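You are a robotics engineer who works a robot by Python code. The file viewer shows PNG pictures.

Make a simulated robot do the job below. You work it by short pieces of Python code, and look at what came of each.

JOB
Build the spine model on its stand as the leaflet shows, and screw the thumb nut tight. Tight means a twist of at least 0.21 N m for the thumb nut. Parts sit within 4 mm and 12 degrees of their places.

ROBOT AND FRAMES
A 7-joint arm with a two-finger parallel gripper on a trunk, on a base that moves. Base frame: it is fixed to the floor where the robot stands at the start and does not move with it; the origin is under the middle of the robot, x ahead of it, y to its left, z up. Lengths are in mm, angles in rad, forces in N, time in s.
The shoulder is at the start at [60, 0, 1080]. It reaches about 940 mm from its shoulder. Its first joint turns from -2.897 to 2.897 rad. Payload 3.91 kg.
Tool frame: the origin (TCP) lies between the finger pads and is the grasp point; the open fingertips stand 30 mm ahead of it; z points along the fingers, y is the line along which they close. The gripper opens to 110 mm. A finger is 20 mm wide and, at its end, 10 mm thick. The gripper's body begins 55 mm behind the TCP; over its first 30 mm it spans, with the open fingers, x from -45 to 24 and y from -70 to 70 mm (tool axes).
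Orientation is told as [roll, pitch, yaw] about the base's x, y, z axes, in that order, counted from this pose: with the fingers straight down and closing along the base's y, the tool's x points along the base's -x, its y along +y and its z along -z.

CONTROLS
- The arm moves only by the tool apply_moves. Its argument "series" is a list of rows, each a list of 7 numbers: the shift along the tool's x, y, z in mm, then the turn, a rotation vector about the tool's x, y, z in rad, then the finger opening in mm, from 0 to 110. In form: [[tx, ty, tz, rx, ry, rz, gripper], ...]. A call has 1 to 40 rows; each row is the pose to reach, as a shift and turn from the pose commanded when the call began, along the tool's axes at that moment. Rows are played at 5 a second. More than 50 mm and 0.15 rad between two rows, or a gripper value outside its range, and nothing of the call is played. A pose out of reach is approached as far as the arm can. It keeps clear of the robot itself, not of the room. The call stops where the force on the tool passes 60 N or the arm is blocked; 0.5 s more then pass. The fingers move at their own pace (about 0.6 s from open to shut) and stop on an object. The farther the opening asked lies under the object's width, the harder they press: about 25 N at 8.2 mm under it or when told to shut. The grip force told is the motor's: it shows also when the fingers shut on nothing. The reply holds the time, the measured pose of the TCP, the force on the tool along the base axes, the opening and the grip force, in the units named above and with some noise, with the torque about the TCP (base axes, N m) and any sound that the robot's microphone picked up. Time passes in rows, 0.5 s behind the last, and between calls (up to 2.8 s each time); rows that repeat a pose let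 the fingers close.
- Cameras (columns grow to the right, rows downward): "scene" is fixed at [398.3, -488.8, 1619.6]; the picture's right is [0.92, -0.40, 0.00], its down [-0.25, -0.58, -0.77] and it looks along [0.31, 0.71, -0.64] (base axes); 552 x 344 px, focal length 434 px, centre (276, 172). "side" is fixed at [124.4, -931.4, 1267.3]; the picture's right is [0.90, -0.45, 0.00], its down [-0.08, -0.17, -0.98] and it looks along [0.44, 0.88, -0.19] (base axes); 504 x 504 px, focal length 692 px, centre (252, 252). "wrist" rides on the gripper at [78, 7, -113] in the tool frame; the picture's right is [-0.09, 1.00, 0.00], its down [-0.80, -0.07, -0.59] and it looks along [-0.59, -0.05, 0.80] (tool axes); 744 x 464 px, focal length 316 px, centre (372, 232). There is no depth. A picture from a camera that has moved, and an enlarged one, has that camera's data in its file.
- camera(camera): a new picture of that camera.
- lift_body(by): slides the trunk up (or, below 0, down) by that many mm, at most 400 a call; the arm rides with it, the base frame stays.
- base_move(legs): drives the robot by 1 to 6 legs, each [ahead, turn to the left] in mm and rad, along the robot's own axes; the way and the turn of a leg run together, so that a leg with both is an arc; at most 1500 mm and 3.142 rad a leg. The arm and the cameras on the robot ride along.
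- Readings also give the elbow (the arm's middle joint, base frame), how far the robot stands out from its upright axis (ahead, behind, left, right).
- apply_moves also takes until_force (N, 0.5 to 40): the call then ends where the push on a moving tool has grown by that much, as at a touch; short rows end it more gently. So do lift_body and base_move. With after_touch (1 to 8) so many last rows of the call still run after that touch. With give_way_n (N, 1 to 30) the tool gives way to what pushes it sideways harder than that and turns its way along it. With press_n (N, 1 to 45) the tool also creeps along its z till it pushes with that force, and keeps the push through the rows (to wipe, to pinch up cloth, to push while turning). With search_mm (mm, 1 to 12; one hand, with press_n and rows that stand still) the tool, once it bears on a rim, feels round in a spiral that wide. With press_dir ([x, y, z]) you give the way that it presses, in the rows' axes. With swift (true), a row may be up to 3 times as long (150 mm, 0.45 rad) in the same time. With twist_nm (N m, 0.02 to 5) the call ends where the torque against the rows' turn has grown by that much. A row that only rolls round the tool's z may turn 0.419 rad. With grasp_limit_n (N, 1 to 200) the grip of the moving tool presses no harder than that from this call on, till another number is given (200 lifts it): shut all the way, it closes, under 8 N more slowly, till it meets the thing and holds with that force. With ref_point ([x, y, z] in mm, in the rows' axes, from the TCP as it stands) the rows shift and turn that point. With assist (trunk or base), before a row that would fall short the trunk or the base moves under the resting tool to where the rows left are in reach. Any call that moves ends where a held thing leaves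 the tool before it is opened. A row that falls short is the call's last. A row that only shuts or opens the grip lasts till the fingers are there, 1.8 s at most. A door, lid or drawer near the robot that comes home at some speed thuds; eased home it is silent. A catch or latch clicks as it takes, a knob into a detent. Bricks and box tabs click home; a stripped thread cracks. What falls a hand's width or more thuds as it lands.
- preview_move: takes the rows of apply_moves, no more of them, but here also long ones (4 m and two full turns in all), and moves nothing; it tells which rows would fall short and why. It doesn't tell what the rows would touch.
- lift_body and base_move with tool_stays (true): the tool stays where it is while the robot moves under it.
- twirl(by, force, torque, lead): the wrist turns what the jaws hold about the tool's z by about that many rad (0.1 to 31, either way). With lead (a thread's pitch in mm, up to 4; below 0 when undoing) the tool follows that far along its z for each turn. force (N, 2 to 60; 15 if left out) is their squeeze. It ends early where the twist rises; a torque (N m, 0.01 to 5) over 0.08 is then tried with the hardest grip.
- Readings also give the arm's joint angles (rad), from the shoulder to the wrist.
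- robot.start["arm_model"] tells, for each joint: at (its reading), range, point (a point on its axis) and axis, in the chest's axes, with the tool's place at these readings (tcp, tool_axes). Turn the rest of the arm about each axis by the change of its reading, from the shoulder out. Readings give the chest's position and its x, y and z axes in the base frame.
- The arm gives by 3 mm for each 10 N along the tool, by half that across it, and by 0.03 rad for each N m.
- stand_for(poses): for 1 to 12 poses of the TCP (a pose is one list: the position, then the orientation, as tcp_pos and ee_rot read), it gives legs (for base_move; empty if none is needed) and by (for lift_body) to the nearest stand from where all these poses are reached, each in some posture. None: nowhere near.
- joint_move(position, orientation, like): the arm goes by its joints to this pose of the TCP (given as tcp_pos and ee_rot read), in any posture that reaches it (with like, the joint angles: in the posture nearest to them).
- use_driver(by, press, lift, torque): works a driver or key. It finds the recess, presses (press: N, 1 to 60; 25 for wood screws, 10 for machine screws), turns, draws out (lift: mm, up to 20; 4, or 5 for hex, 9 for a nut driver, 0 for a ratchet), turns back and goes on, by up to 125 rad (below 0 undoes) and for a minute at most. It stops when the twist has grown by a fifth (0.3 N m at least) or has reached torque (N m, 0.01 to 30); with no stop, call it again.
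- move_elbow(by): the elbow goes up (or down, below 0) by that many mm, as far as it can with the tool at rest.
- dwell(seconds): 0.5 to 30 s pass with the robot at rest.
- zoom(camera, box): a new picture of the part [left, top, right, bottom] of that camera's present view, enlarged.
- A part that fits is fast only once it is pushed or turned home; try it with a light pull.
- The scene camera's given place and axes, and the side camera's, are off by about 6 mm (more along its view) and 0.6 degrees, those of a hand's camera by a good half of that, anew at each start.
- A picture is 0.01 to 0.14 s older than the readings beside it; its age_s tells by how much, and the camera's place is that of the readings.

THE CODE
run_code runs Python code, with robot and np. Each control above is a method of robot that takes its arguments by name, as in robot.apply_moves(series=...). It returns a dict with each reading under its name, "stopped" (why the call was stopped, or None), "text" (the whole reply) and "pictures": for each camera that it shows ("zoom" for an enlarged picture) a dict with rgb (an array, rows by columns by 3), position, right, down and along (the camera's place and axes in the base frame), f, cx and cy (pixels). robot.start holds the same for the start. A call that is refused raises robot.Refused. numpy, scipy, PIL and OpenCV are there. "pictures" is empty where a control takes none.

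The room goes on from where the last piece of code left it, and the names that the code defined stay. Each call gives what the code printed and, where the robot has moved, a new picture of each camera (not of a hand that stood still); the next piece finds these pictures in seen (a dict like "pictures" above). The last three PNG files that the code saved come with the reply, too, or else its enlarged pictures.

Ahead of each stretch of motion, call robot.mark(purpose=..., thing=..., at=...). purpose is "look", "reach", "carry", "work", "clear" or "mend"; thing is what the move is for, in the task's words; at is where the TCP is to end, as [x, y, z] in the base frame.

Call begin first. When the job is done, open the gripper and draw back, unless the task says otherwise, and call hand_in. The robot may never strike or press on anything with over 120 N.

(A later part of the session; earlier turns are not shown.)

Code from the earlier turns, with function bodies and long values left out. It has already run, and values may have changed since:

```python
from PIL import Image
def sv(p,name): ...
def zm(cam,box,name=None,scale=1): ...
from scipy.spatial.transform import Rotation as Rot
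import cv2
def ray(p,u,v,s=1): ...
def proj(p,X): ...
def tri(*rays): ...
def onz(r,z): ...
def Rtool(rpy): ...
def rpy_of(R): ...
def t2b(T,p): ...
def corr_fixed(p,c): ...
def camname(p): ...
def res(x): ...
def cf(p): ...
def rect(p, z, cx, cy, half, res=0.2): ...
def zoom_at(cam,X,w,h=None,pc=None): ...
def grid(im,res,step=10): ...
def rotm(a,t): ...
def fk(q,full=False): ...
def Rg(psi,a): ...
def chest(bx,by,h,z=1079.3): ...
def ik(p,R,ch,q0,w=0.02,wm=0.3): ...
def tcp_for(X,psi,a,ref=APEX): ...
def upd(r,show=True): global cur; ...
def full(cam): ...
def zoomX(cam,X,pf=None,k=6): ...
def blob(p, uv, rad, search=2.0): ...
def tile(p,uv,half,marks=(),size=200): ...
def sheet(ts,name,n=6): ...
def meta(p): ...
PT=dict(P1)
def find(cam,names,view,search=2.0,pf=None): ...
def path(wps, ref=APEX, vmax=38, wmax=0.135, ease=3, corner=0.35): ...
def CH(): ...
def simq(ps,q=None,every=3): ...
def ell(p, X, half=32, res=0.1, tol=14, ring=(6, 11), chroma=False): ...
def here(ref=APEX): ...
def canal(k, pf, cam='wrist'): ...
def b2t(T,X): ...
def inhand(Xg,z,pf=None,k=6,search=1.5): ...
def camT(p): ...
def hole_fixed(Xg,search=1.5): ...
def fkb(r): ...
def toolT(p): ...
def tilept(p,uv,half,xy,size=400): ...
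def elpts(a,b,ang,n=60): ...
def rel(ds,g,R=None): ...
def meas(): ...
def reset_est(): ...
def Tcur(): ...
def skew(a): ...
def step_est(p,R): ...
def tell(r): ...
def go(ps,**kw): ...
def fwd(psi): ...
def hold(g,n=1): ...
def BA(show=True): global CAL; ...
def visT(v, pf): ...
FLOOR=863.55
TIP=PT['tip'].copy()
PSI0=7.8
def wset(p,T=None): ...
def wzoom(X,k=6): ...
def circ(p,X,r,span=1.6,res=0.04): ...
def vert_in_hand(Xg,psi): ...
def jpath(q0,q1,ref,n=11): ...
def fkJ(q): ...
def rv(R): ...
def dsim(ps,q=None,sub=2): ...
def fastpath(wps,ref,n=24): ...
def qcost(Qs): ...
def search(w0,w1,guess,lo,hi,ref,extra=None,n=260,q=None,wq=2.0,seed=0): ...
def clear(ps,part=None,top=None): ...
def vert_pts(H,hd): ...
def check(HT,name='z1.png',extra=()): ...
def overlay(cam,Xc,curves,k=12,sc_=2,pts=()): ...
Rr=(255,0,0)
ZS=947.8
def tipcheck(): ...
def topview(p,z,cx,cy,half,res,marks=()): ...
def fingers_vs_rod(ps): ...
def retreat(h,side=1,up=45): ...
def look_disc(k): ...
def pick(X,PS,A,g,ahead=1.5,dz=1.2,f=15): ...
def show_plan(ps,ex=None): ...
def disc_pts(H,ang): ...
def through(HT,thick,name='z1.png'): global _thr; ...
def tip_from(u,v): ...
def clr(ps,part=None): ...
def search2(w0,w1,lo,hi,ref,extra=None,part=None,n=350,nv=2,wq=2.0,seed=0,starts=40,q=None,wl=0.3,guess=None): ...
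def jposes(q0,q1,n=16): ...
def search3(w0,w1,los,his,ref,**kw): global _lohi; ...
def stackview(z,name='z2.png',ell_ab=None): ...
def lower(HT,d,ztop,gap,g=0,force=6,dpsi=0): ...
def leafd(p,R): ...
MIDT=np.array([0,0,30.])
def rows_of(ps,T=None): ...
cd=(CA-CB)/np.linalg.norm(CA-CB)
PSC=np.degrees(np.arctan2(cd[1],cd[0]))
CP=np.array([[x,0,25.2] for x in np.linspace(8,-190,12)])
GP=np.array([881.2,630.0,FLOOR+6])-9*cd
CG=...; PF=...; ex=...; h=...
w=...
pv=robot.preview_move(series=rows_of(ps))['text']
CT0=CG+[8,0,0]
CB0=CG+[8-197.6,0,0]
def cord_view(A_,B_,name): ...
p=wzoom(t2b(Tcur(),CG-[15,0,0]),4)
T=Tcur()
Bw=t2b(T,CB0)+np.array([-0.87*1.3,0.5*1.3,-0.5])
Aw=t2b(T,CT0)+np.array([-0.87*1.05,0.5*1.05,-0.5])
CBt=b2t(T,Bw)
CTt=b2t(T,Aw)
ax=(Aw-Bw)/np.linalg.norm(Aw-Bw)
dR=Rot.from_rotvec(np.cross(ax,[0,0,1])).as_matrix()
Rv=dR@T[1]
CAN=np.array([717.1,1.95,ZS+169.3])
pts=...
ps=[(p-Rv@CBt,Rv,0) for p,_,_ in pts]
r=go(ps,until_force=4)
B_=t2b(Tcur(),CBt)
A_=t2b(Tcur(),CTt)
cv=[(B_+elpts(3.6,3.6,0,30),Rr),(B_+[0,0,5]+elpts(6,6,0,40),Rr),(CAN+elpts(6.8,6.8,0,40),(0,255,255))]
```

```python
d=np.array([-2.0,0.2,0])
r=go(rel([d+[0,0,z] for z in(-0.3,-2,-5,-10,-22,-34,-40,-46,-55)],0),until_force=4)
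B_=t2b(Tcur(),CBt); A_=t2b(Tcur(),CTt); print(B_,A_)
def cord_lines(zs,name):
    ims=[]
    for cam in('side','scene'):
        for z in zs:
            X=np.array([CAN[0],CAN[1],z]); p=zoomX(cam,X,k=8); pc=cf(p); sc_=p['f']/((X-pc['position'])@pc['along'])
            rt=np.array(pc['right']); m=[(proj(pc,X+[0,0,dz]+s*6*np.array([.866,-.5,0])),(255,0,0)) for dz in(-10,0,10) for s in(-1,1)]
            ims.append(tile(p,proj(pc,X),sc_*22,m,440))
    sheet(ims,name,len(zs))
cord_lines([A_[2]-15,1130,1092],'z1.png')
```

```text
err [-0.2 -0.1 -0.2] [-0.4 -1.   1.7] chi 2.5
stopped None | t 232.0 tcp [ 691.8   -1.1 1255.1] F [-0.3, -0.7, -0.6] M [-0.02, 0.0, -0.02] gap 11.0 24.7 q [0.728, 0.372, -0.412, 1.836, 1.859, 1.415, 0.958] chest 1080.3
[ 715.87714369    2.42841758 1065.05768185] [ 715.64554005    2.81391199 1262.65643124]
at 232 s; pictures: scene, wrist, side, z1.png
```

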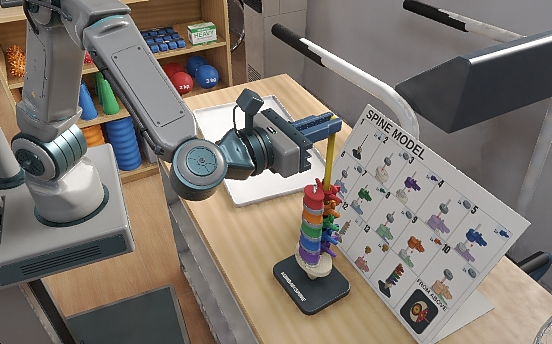

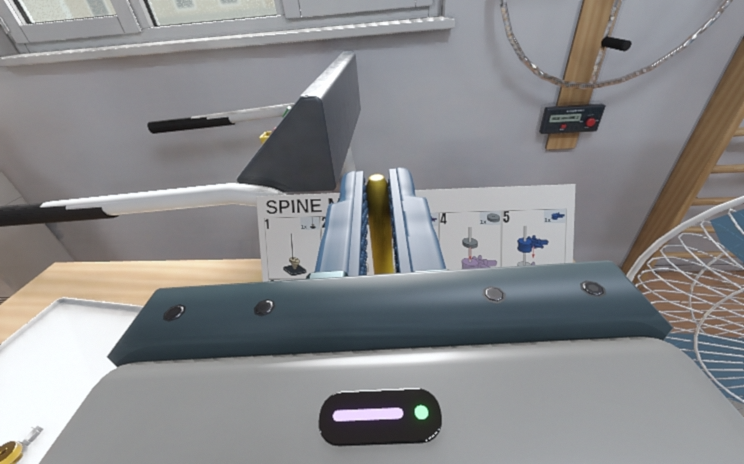

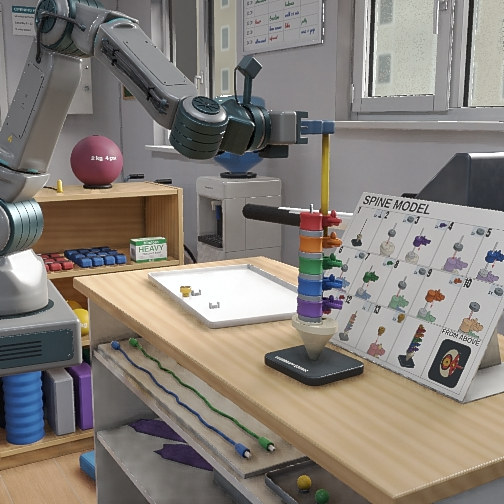

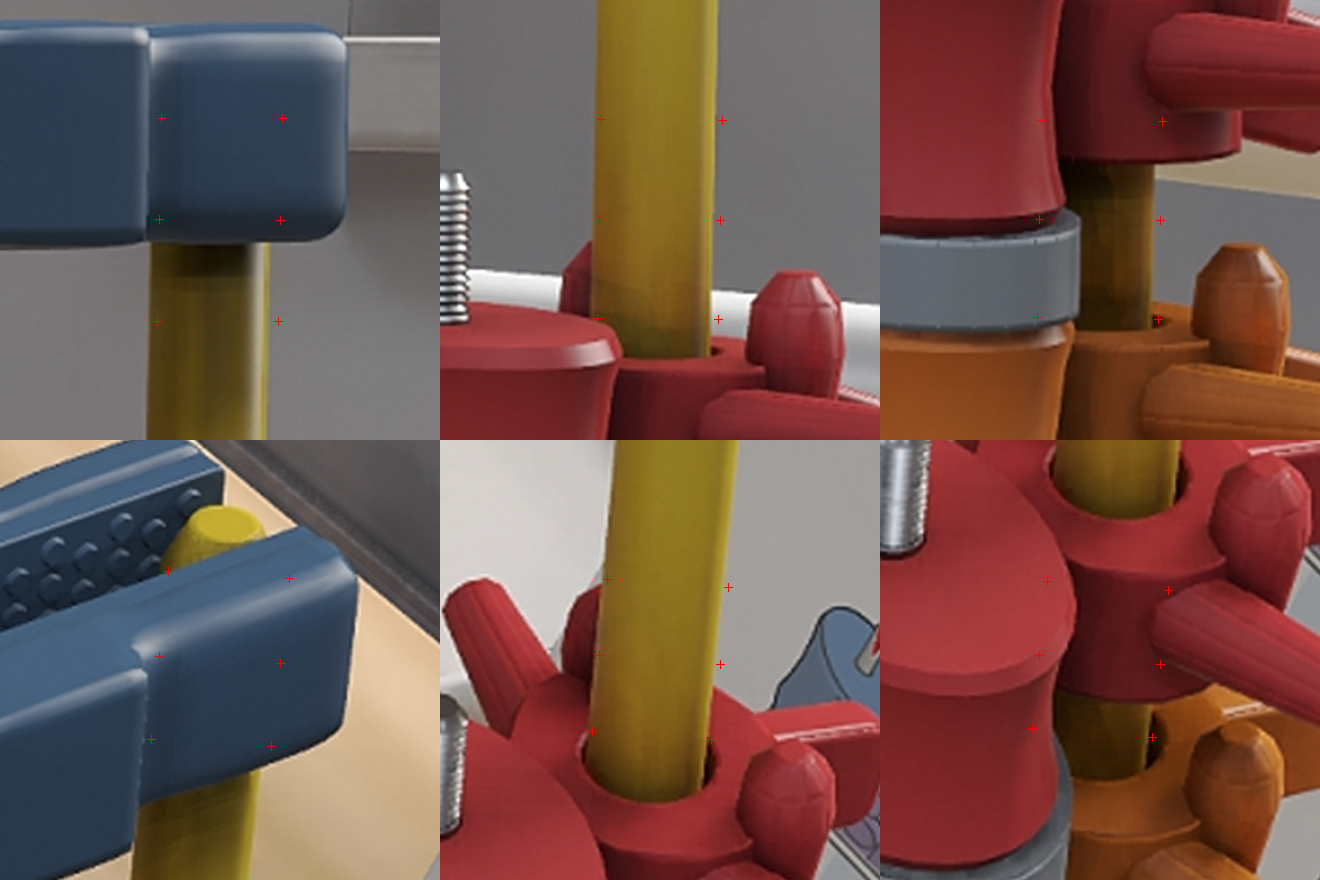

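```python
dz=1138.8-Tcur()[0][2]; d=np.array([0.4,-0.2,0])
r=go(rel([d+[0,0,z] for z in list(np.linspace(0,dz+4,9)[1:])+[dz+1.5,dz]],0),until_force=4)
B_=t2b(Tcur(),CBt); A_=t2b(Tcur(),CTt); print(B_,A_)
p=zoomX('side',np.array([*CAN[:2],1130]),k=7); sv(p,'z1.png')
p=zoomX('side',np.array([*CAN[:2],955]),k=10); sv(p,'z2.png')
p=zoomX('scene',np.array([*CAN[:2],955]),k=8); sv(p,'z3.png')
```

```text
err [ 0.1 -0.4  0.2] [2.6 4.2 1.2] chi 15.9
stopped None | t 237.3 tcp [ 692.2   -1.5 1138.9] F [0.7, -0.4, -0.5] M [0.01, -0.01, 0.04] gap 11.0 25.5 q [0.747, 0.562, -0.394, 1.932, 1.944, 1.522, 0.707] chest 1079.2
[715.96993129   2.22028453 948.76957234] [ 716.07033563    2.40351664 1146.36872302]
at 237 s; pictures: scene, wrist, side, z1.png, z2.png, z3.png
```

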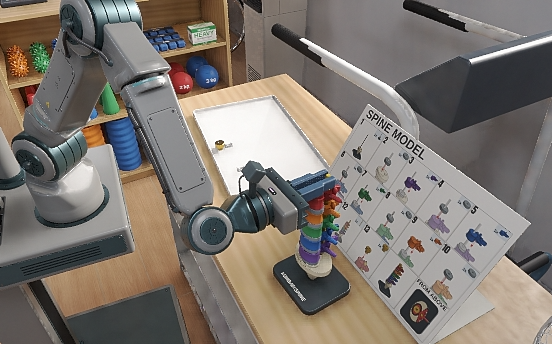

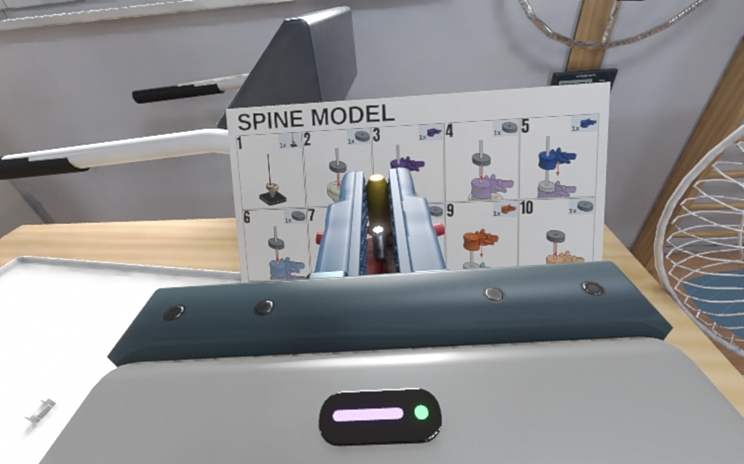

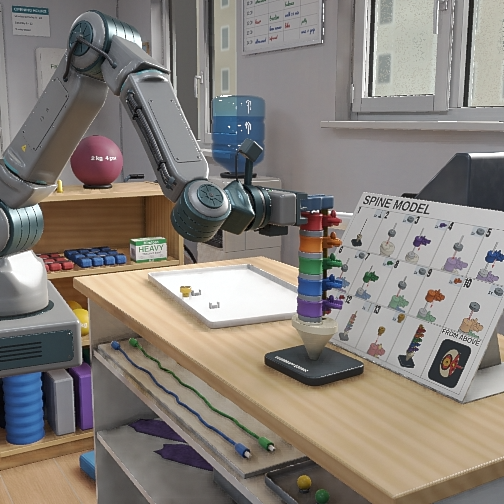

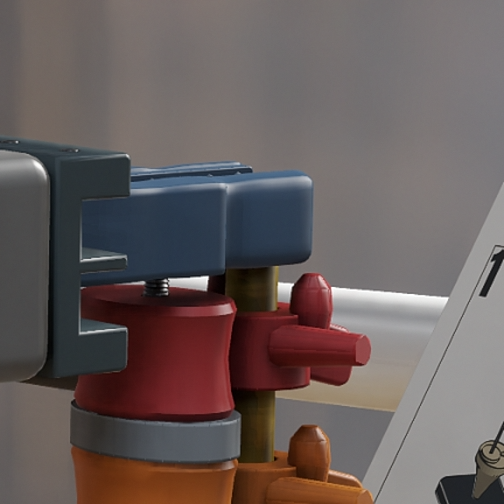

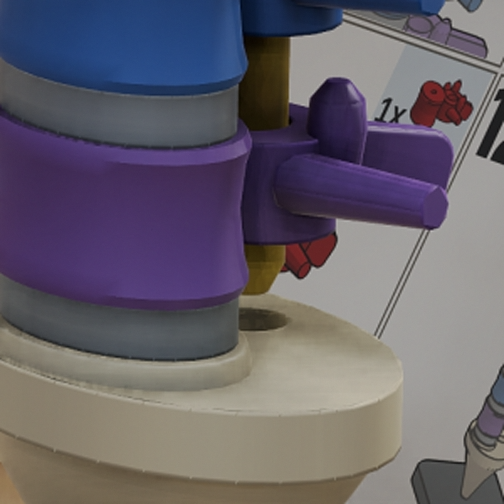

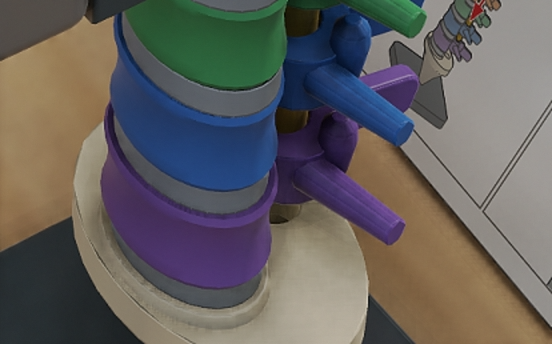

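```python
robot.mark(purpose='clear',thing='yellow cord',at=list(map(float,Tcur()[0]+[-20,0,50])))
r=go(hold(22))
p=zoomX('side',np.array([*CAN[:2],955]),k=10); sv(p,'z2.png')
p=wzoom(np.array([*CAN[:2],1130]),4); sv(p,'z1.png'); print([proj(cf(p),[*CAN[:2],z]).round(0) for z in(1125,1130,1135,1140,1145)])
h=here(MIDT); h[5]=22; print(h)
X=PT['nut']; PS=180
w0=[tuple(h),(h[0]-15,h[1],h[2]+55,h[3],88,22),(h[0]-10,h[1]+80,h[2]+60,h[3]+15,70,28)]
w1=[(X[0],X[1]-25,1000,PS-8,3,38),(X[0],X[1],925,PS,0,38)]; ex=fastpath([w1[1],(X[0],X[1],878,PS,0,38)],MIDT,3)[0]
ps=path(w0+[(715,300,1130,95,30,34)]+w1,ref=MIDT); Qs=show_plan(ps,ex); clear(ps); print(Qs.round(2)[::3]); print(np.round([p+R@MIDT for p,R,g in ps[:6]]))
print(robot.preview_move(series=rows_of(ps+ex))['text'])
```

```text
err [0.8 0.5 0.2] [ 1.3  3.  -0.2] chi 9.3
stopped None | t 238.2 tcp [ 692.5   -1.3 1139. ] F [-0.5, 0.1, 0.7] M [0.01, -0.04, 0.0] gap 21.9 0.0 q [0.747, 0.56, -0.394, 1.936, 1.946, 1.52, 0.705] chest 1079.2
    ['mean force: [-0.11, -0.08, -0.27]']
[array([374., 265.]), array([371., 233.]), array([369., 199.]), array([366., 164.]), array([363., 127.])]
[ 722.24618702    2.81476451 1138.9386915     7.82268475   89.96020528   22.        ]
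29 rows, end [-0.31  0.4   0.05  2.08 -0.03  0.66  0.35] margin [2.12 1.53 2.11 0.48 0.93 0.43 1.96] then [-0.32  0.5   0.04  2.1  -0.04  0.54  0.36]
rod [ 15.  20.  40.  54.  59.  64.  65.  71.  83.  99. 108. 122. 140. 156. 174. 196. 221. 245. 270. 290. 312. 333. 355. 378. 401. 425. 447. 461. 467.]
leaflet min 173.0 lowest [1104. 1119. 1147. 1167. 1175. 1178. 1174. 1169. 1164. 1158. 1152. 1144. 1136. 1128. 1119. 1110. 1101. 1092. 1082. 1072. 1061. 1048. 1033. 1017. 1000.  980.
  955.  935.  925.]
[[ 0.74  0.53 -0.4   1.93  1.93  1.51  0.73]
 [ 0.66  0.36 -0.46  1.87  1.57  1.42  0.97]
 [ 0.57  0.35 -0.45  1.75  1.24  1.5   1.04]
 [ 0.46  0.36 -0.41  1.66  0.97  1.56  1.03]
 [ 0.33  0.37 -0.35  1.62  0.73  1.58  0.93]
 [ 0.18  0.36 -0.28  1.64  0.52  1.52  0.81]
 [ 0.03  0.33 -0.19  1.72  0.34  1.39  0.69]
 [-0.11  0.3  -0.1   1.83  0.19  1.21  0.57]
 [-0.23  0.3  -0.01  1.96  0.06  0.97  0.44]
 [-0.3   0.38  0.04  2.07 -0.02  0.69  0.35]]
[[ 719.    3. 1151.]
 [ 713.    7. 1174.]
 [ 710.   31. 1193.]
 [ 710.   56. 1196.]
 [ 711.   78. 1192.]
 [ 712.  101. 1187.]]
every row is in reach
at 238 s; pictures: scene, wrist, side, z2.png, z1.png
```

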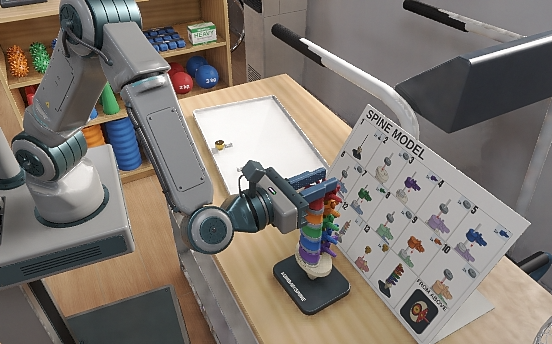

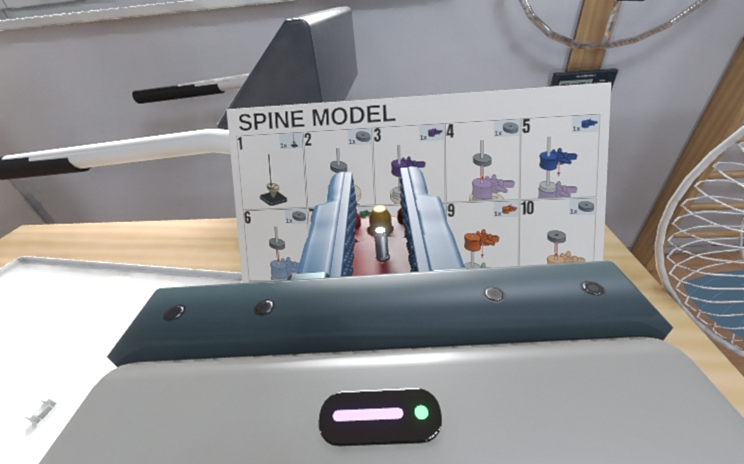

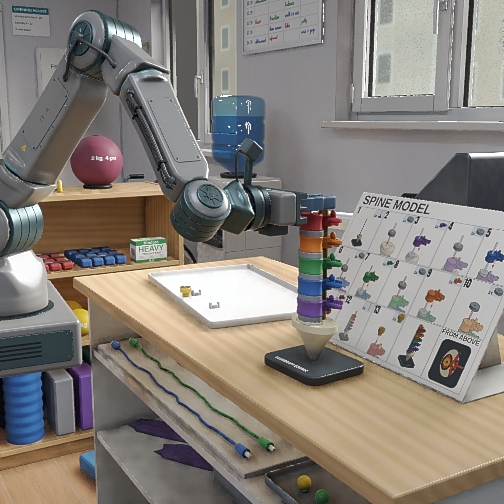

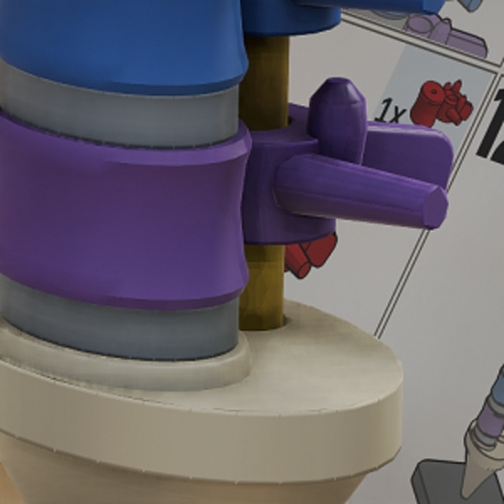

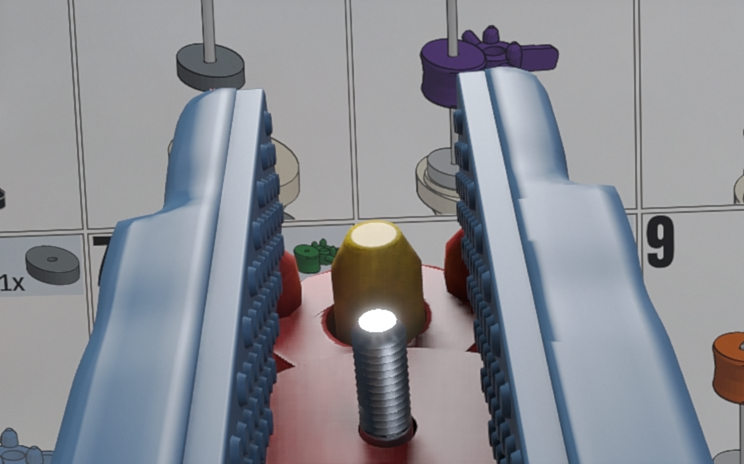

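```python
import inspect
print(len(ps))
for p,R,g in ps: print(np.round(p,1), np.round(R[:,2],2), np.round(R[:,0],2), g)
print(Tcur())
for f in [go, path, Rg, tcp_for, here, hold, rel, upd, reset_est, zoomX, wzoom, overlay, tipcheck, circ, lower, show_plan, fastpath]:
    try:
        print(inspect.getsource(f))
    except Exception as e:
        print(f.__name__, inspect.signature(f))
```

```text
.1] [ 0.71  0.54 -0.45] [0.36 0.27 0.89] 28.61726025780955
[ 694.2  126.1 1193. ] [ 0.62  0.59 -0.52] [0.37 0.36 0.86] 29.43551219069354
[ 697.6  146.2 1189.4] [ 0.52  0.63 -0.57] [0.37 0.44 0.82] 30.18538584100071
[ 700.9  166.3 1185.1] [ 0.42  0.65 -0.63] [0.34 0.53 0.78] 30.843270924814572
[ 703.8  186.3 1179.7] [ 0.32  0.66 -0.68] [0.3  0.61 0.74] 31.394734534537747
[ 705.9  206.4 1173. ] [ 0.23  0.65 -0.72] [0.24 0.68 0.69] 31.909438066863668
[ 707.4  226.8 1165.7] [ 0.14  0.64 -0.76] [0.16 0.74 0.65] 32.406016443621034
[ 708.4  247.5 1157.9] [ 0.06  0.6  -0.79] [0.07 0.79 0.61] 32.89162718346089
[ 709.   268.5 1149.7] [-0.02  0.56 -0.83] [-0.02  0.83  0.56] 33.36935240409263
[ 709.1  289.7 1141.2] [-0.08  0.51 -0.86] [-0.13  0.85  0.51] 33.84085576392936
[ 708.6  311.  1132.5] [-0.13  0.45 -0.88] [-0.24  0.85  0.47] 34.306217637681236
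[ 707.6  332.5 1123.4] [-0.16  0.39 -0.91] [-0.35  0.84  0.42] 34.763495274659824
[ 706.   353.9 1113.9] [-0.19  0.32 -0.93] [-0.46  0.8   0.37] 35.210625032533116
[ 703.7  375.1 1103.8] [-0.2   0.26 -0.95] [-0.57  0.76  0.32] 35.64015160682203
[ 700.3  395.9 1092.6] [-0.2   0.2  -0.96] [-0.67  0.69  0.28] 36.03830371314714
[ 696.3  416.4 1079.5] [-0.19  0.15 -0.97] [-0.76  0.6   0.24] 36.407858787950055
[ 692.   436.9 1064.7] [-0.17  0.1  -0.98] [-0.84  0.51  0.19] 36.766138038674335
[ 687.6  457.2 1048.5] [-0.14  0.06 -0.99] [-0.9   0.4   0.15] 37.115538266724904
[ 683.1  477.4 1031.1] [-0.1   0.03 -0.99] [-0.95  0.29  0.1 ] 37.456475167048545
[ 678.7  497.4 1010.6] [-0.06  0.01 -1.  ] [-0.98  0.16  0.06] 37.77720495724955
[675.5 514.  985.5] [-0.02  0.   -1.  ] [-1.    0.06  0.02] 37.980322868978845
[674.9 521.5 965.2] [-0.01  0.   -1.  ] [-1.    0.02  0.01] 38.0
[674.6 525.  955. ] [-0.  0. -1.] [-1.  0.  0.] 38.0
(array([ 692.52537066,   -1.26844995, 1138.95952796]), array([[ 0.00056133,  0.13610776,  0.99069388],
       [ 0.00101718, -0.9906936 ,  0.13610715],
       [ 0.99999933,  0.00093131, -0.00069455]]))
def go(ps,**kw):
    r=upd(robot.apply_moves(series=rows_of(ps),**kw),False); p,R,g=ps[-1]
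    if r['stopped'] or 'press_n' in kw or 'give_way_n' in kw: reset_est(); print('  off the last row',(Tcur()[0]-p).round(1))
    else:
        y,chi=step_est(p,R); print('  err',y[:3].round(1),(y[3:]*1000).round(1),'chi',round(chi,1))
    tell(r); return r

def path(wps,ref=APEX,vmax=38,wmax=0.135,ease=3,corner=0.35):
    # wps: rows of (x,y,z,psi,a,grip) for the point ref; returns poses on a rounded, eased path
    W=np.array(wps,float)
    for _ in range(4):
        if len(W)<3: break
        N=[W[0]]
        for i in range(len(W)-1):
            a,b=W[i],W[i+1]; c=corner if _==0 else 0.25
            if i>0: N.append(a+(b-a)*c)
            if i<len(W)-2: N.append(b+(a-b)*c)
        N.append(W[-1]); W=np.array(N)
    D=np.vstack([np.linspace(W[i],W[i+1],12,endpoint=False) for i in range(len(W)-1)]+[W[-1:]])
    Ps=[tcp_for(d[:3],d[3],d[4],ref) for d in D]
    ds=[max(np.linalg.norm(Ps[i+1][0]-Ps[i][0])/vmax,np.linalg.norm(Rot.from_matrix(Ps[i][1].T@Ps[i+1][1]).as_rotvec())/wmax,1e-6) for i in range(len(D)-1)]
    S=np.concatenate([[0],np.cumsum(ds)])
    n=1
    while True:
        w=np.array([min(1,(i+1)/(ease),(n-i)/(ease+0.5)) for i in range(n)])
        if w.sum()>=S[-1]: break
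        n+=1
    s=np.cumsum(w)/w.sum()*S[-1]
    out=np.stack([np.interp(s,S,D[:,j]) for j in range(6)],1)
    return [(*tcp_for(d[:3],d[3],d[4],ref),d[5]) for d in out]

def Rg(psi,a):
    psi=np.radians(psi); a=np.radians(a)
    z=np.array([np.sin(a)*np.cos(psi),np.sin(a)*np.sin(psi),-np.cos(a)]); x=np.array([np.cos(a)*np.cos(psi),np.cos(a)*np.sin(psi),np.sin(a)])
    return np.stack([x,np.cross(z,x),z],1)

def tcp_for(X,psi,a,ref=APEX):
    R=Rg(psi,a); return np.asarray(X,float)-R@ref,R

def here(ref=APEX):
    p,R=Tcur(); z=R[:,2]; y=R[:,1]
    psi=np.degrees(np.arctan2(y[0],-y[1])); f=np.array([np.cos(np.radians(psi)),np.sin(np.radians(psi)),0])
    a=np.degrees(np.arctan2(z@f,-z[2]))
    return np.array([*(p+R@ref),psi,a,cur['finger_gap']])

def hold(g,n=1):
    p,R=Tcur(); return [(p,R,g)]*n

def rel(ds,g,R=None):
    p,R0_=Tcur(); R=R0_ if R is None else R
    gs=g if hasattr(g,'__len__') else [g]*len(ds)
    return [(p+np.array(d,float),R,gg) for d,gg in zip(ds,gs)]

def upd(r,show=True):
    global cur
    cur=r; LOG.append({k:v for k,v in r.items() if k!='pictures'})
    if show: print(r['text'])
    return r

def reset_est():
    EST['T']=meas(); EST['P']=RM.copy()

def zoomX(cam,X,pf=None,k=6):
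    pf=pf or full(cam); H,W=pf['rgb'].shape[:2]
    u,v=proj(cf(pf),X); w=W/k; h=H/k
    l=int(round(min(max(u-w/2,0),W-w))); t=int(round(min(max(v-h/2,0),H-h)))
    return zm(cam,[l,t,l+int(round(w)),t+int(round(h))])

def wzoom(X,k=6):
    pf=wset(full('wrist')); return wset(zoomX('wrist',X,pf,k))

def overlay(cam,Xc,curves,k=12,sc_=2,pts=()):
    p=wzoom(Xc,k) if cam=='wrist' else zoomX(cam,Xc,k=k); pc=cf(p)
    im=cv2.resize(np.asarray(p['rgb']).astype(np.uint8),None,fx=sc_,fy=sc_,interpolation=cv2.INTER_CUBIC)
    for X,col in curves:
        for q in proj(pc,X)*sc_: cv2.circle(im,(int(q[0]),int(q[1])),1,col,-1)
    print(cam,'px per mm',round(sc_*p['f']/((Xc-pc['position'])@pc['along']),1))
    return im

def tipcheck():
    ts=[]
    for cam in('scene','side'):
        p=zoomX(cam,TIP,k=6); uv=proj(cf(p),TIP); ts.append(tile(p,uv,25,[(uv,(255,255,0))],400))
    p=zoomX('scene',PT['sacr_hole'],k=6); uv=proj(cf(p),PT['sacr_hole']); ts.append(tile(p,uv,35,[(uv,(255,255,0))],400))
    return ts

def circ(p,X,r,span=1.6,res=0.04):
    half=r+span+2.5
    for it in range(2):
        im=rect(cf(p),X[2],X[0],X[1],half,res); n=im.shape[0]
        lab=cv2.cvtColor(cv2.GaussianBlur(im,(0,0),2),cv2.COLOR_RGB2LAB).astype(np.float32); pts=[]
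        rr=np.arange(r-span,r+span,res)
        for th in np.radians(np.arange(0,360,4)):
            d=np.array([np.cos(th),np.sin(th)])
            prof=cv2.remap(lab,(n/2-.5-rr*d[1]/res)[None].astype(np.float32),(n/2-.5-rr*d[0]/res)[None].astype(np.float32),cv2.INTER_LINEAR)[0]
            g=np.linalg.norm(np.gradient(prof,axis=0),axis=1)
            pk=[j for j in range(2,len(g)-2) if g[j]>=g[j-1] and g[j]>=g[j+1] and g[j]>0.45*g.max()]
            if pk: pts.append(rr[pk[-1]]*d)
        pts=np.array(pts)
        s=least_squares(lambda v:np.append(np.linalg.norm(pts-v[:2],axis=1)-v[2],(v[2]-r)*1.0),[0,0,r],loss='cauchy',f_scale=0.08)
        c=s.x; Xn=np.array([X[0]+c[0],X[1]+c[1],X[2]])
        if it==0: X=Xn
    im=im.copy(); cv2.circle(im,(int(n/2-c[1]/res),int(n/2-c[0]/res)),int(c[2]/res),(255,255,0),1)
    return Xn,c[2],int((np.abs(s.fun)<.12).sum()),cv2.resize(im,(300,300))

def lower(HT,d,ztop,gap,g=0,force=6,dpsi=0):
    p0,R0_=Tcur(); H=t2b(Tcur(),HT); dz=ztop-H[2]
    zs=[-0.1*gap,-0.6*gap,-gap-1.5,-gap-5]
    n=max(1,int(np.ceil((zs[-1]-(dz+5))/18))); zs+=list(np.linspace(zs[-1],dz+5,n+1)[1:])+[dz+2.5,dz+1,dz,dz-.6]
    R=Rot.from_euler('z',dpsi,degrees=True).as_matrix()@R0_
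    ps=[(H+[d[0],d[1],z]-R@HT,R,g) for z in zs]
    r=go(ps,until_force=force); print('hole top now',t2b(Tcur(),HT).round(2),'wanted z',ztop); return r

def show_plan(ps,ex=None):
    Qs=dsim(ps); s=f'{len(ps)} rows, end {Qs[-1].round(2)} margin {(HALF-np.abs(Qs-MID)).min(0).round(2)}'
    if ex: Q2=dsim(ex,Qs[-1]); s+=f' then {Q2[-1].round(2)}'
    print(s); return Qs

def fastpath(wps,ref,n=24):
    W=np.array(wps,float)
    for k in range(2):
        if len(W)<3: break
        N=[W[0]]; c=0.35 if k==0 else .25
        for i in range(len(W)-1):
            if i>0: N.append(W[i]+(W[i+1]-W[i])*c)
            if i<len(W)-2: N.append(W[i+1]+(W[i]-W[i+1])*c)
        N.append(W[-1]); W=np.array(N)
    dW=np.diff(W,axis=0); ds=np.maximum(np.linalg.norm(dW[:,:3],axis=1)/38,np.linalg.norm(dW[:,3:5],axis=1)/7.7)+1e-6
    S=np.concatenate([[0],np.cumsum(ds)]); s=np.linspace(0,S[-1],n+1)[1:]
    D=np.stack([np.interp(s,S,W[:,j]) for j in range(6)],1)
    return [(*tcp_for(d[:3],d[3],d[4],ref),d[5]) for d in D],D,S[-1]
at 238 s; pictures: none, as the robot has not moved
```

```python
for p,R,g in ps[:8]: print(np.round(p,1), np.round(R[:,2],2), round(g,1))
print(len(ps))
robot.mark(purpose='reach',thing='thumb nut',at=[674.6,525.0,908.0])
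r=go(ps)
```

```text
[ 689.3   -1.3 1151.1] [ 0.99  0.14 -0.01] 22.0
[ 683.4    2.4 1175.2] [ 0.99  0.15 -0.04] 22.3
[ 680.7   24.1 1197.8] [ 0.96  0.22 -0.14] 24.1
[ 682.7   46.6 1202.7] [ 0.92  0.31 -0.24] 25.8
[ 685.2   66.6 1201.2] [ 0.86  0.4  -0.31] 26.8
[ 688.    86.3 1198.9] [ 0.79  0.48 -0.38] 27.7
[ 691.   106.1 1196.1] [ 0.71  0.54 -0.45] 28.6
[ 694.2  126.1 1193. ] [ 0.62  0.59 -0.52] 29.4
29
  err [ 0.   1.4 -0.7] [ 3.4 -4.1  2.4] chi 5.2
stopped None | t 244.5 tcp [674.7 526.1 954.4] F [-0.4, -0.4, 0.0] M [0.03, -0.02, 0.0] gap 38.0 0.1 q [-0.29, 0.403, 0.073, 2.086, -0.044, 0.649, 0.361] chest 1079.2
at 244 s; pictures: scene, wrist, side
```

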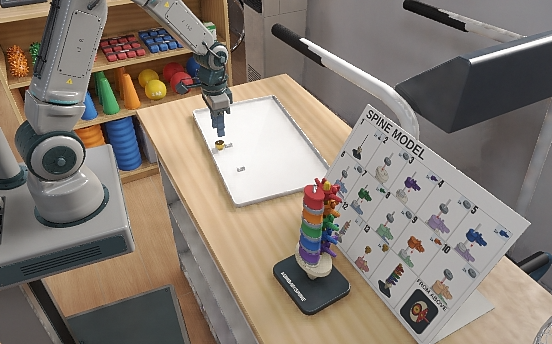

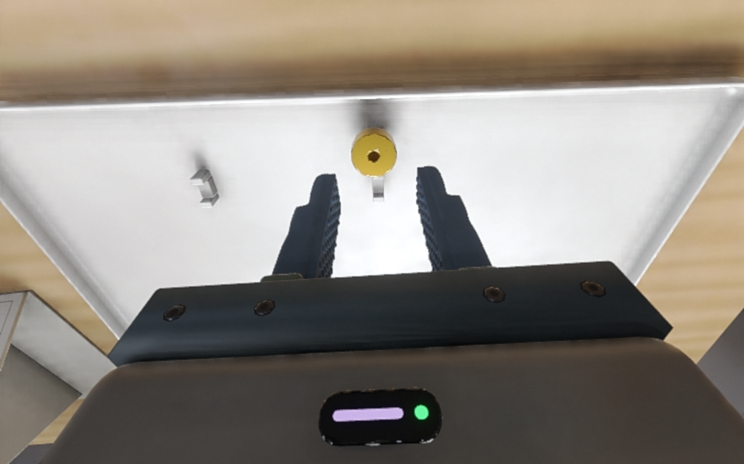

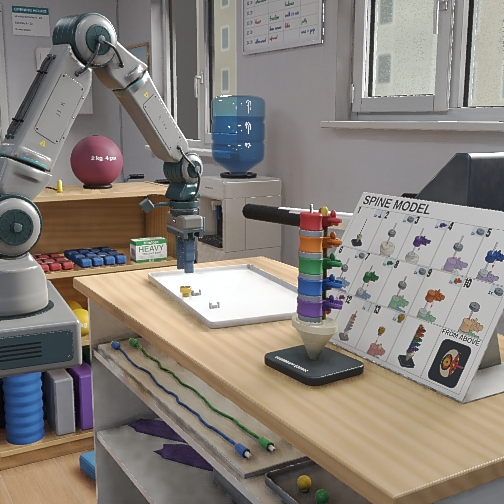

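```python
print(PT['nut'])
p=wzoom(PT['nut'],k=6)
sv(p,'nutw.png')
Xn,rr,n,im=circ(p,np.array(PT['nut']),13.5)
print(Xn,rr,n)
Xh,rh,n2,im2=circ(p,np.array(PT['nut']),3.3,span=1.2)
print(Xh,rh,n2)
Image.fromarray(np.hstack([im,im2])).save('nutc.png')
a=zoomX('side',PT['nut']-np.array([0,0,10]),k=12); b=zoomX('side',TIP-np.array([0,0,10]),k=8)
Image.fromarray(np.hstack([np.asarray(a['rgb']),np.asarray(b['rgb'])]).astype(np.uint8)).save('ns.png')
print(here(MIDT))
```

```text
[674.63583168 524.96094802 886.92648117]
[674.04709987 525.01191222 886.92648117] 13.698240325328 66
[674.06003547 525.0567113  886.92648117] 4.0983580210371455 47
[ 674.77773656  526.15372294  924.42170979 -179.8747724    -0.21826499   38.        ]
at 244 s; pictures: nutw.png, nutc.png, ns.png
```

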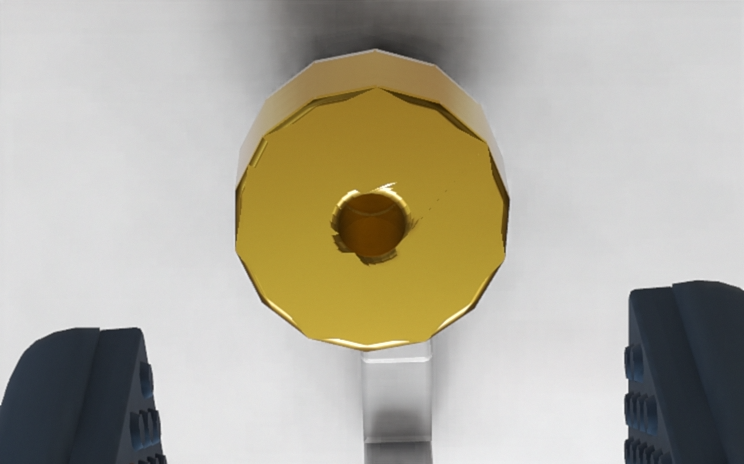

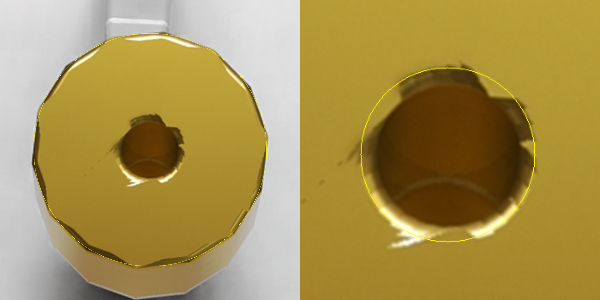

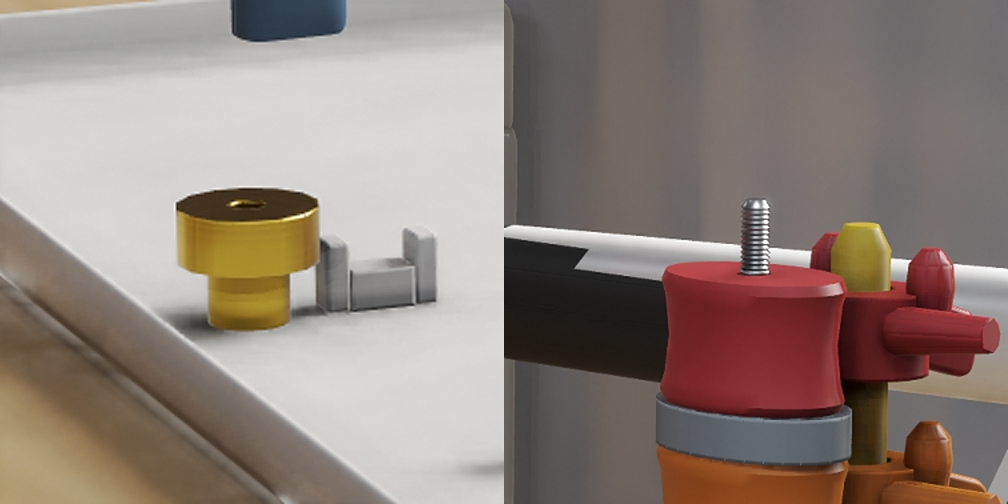

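```python
h=here(MIDT)
NUT=np.array([674.2,525.0,886.9])
ps=path([h,(NUT[0],NUT[1],900,-180,0,37),(NUT[0],NUT[1],877.3,-180,0,36)] if h[3]<0 else [h,(NUT[0],NUT[1],900,180,0,37),(NUT[0],NUT[1],877.3,180,0,36)],ref=MIDT,vmax=18)
for p,R,g in ps: print(np.round(p,1), np.round(R[:,0],3), round(g,1))
r=go(ps)
print(here(MIDT))
p=wzoom(NUT,k=4)
sv(p,'nutw.png')
Xn,rr,n,im=circ(p,NUT,13.7)
print(Xn,rr,n, b2t(Tcur(),Xn))
```

```text
[674.6 525.9 948.6] [-1.    -0.002 -0.003] 37.8
[674.4 525.4 937.1] [-1.    -0.001 -0.001] 37.3
[674.2 525.  922.2] [-1. -0. -0.] 36.7
[674.2 525.  912.3] [-1. -0.  0.] 36.2
[674.2 525.  907.3] [-1. -0.  0.] 36.0
  err [ 0.6 -0.5  1. ] [-2.2 -0.2 -0.5] chi 5.9
stopped None | t 246.1 tcp [674.5 524.7 907.9] F [-0.6, -0.6, 0.4] M [0.02, -0.02, -0.02] gap 36.0 0.0 q [-0.298, 0.501, 0.059, 2.103, -0.061, 0.539, 0.375] chest 1079.2
[674.52897402 524.65539926 877.86322451 179.98504713  -0.00899405  36.        ]
[673.3591089  525.19880762 886.9       ] 13.632624652164413 68 [ 1.16858823  0.53214335 20.96238896]
at 246 s; pictures: scene, wrist, side, nutw.png
```

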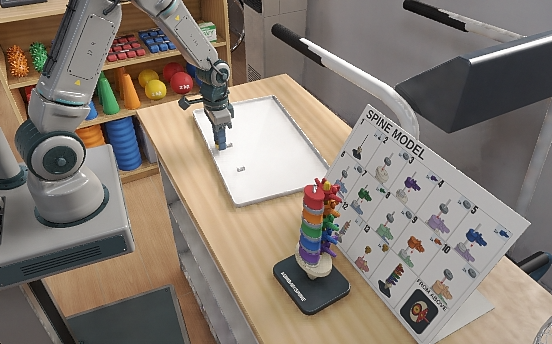

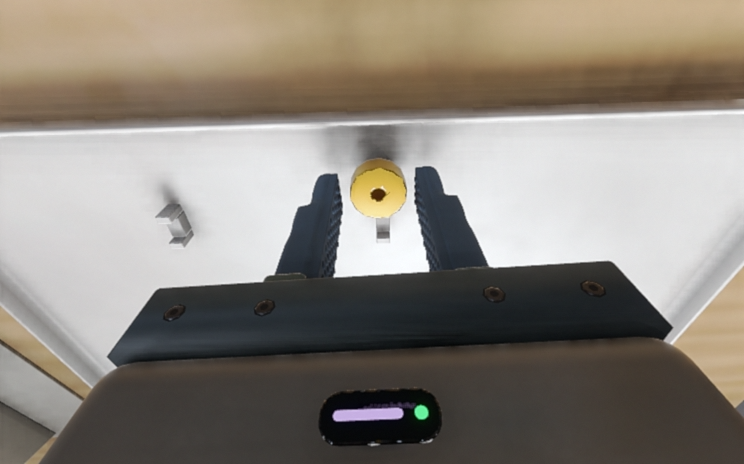

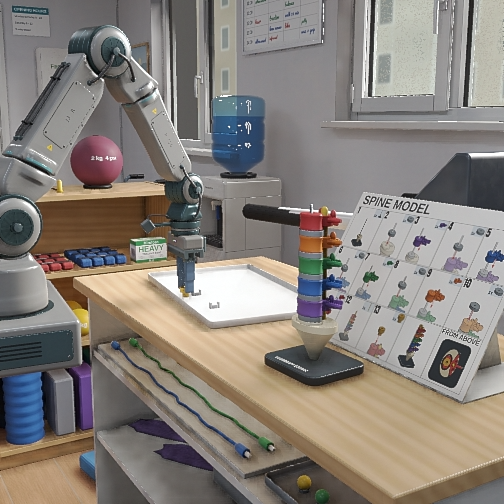

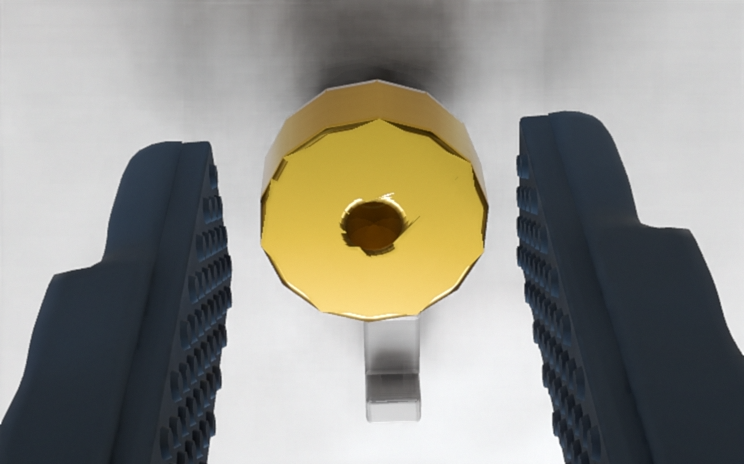

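```python
pz=[zoomX('side',NUT+np.array([0,0,-3]),k=12) for _ in range(3)]
im=np.mean([np.asarray(p['rgb']).astype(np.float32) for p in pz],0)
pc=cf(pz[0])
Image.fromarray(cv2.resize(im.astype(np.uint8),None,fx=2,fy=2,interpolation=cv2.INTER_CUBIC)).save('a.png')
s=pz[0]['f']/((NUT-pc['position'])@pc['along']); print('px/mm',s)
T=Tcur()
for zt in (10,20,28,36,42): print(zt, proj(pc,t2b(T,np.array([0,0,zt]))).round(1))
ps_=[zoomX('scene',NUT+np.array([0,0,-3]),k=10) for _ in range(3)]
im2=np.mean([np.asarray(p['rgb']).astype(np.float32) for p in ps_],0)
Image.fromarray(cv2.resize(im2.astype(np.uint8),None,fx=2,fy=2,interpolation=cv2.INTER_CUBIC)).save('b.png')
```

```text
px/mm 5.194235473174776
10 [248.9 184.4]
20 [249.8 235. ]
28 [250.5 275.4]
36 [251.2 315.7]
42 [251.7 345.9]
at 246 s; pictures: a.png, b.png
```

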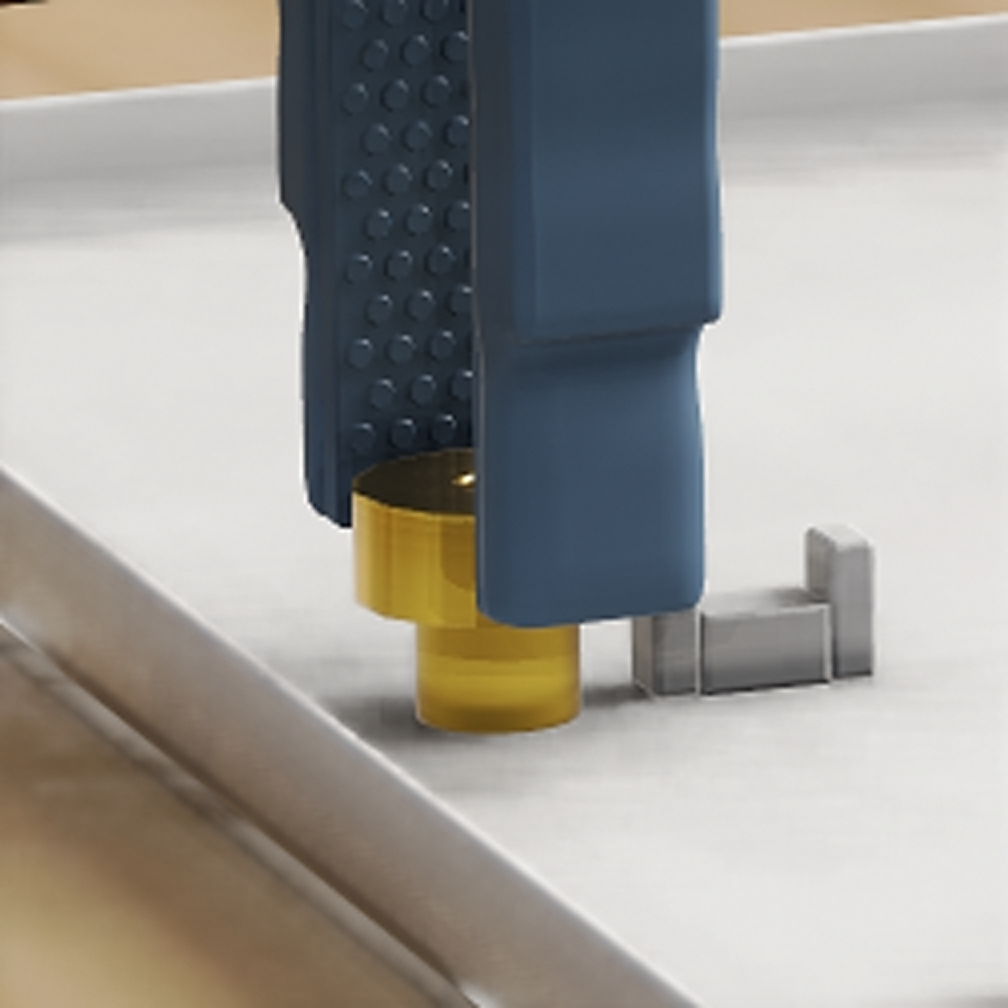

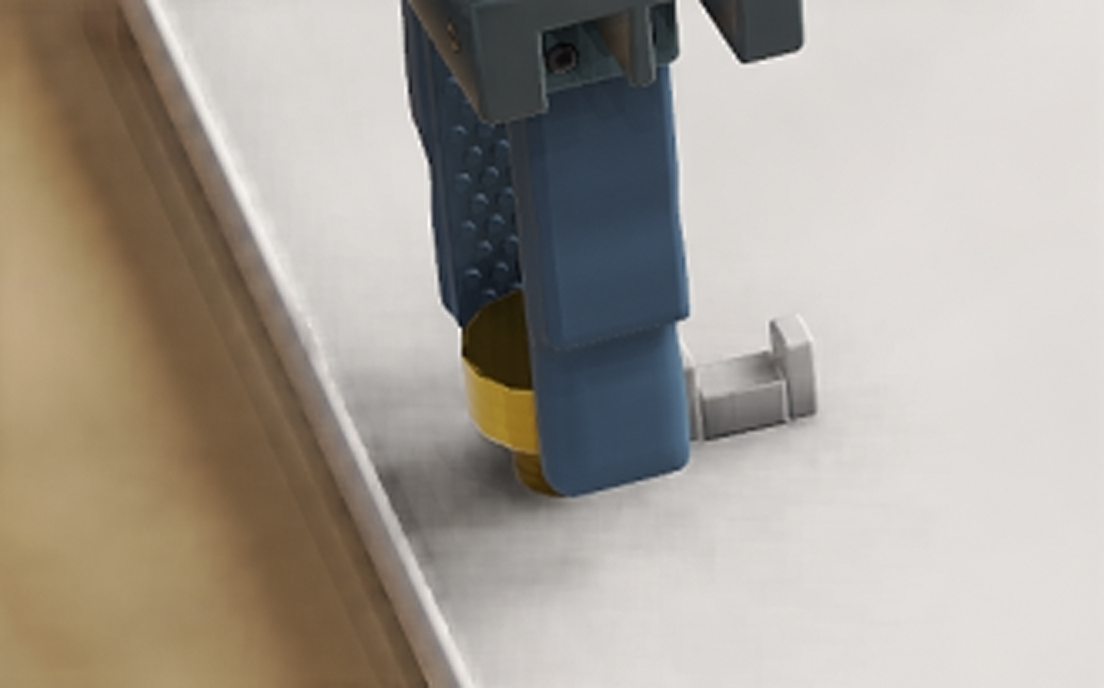

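```python
def edge_u(im,v0,v1,u0,u1):
    prof=cv2.cvtColor(im.astype(np.uint8),cv2.COLOR_RGB2LAB).astype(np.float32)[v0:v1].mean(0)
    # 50% crossing between the two sides, in luminance-like projection
    a=prof[u0:u0+2].mean(0); b=prof[u1-2:u1].mean(0); d=b-a
    t=((prof[u0:u1]-a)@d)/(d@d)
    return u0+np.sum(1-np.clip(t,0,1))
im=np.mean([np.asarray(p['rgb']).astype(np.float32) for p in pz],0)
uL=edge_u(im,222,240,146,158); uR=edge_u(im,270,288,345,357)
sL=edge_u(im,330,340,202,214); sR=edge_u(im,330,340,284,296)
print(uL,uR,sL,sR)
pc=cf(pz[0]); T=Tcur()
def rayxy(u,v,z):
    return onz(pc,np.array([u,v]),z)
# predicted silhouettes from the filtered tool pose
def sil(pts):
    q=proj(pc,np.array([t2b(T,np.array(x,float)) for x in pts])); return q
print(sil([(10,18+6,24),(-10,-18-6,24)]))
print('shank pred',proj(pc,t2b(T,np.array([0,0,39.]))))
q=sil([(9,18+7,24),(-9,-18-7,24)]); mid_pred=q[:,0].mean(); 
sh=proj(pc,t2b(T,np.array([0,0,39.])))[0]
off=((sL+sR)/2-sh)-((uL+uR)/2-mid_pred)
print('offset mm right',off/5.194)
# wrist, repeated
for i in range(3):
    p=wzoom(NUT,k=6); Xn,rr,n,_=circ(p,t2b(T,np.array([1,0.5,21.])),13.65); print(b2t(Tcur(),Xn).round(2),rr)
```

```text
152.2166 351.84256 208.55661 290.1131
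[[157.67761886 234.10877278]
 [344.58983438 276.80159942]]
shank pred [251.48107472 330.83288743]
offset mm right -0.5774372304508314
[ 1.16  0.55 21.  ] 13.64526229549478
[ 1.16  0.54 21.  ] 13.644998150587963
[ 1.16  0.54 21.  ] 13.64409610333225
at 246 s; pictures: 802_zoom.png, 804_zoom.png, 806_zoom.png
```

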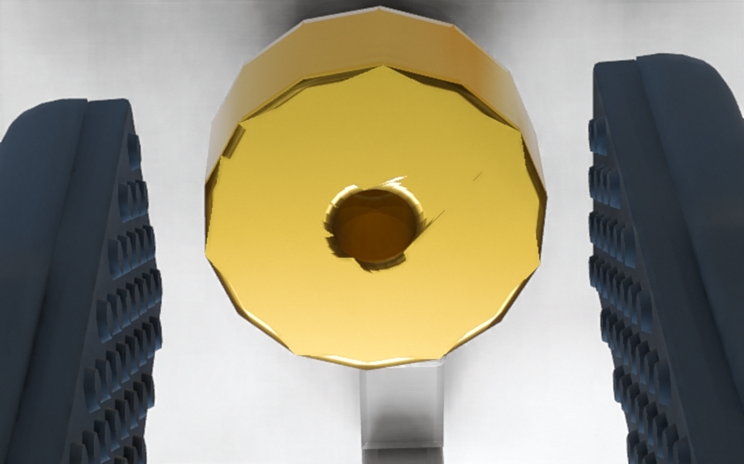

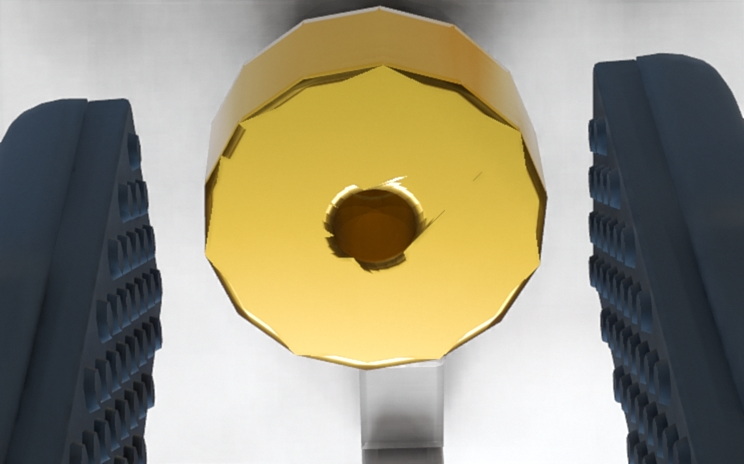

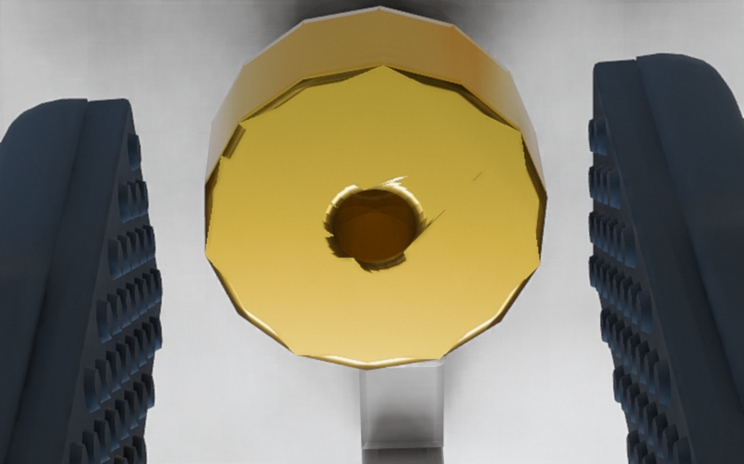

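```python
d=np.array([-0.7,0.4,-0.6])
ps=rel([d,d,d,d,d,d],[34,30,0,0,0,0])
r=go(ps,grasp_limit_n=25)
print(here(MIDT))
T=Tcur()
p=wzoom(NUT,k=5); Xn,rr,n,_=circ(p,t2b(T,np.array([0.5,0.0,20.5])),13.65); print(b2t(Tcur(),Xn).round(2),rr)
sv(p,'nutw.png')
pz=[zoomX('side',NUT+np.array([0,0,-3]),k=12) for _ in range(3)]
im=np.mean([np.asarray(p['rgb']).astype(np.float32) for p in pz],0)
Image.fromarray(cv2.resize(im.astype(np.uint8),None,fx=2,fy=2,interpolation=cv2.INTER_CUBIC)).save('a.png')
```

```text
err [0.1 0.1 0.2] [-1.8  0.5  0.9] chi 2.8
stopped None | t 247.5 tcp [673.9 525.1 907.4] F [0.9, -0.1, -0.7] M [-0.03, 0.02, 0.0] gap 26.9 25.1 q [-0.302, 0.503, 0.059, 2.105, -0.061, 0.536, 0.377] chest 1079.2
    ['mean force: [-0.17, -0.17, 0.2]']
[ 673.88423837  525.06131535  877.35690977 -179.99089131    0.00480815   26.9       ]
[ 0.    0.13 20.5 ] 13.700023688776469
at 248 s; pictures: scene, wrist, side, nutw.png, a.png
```

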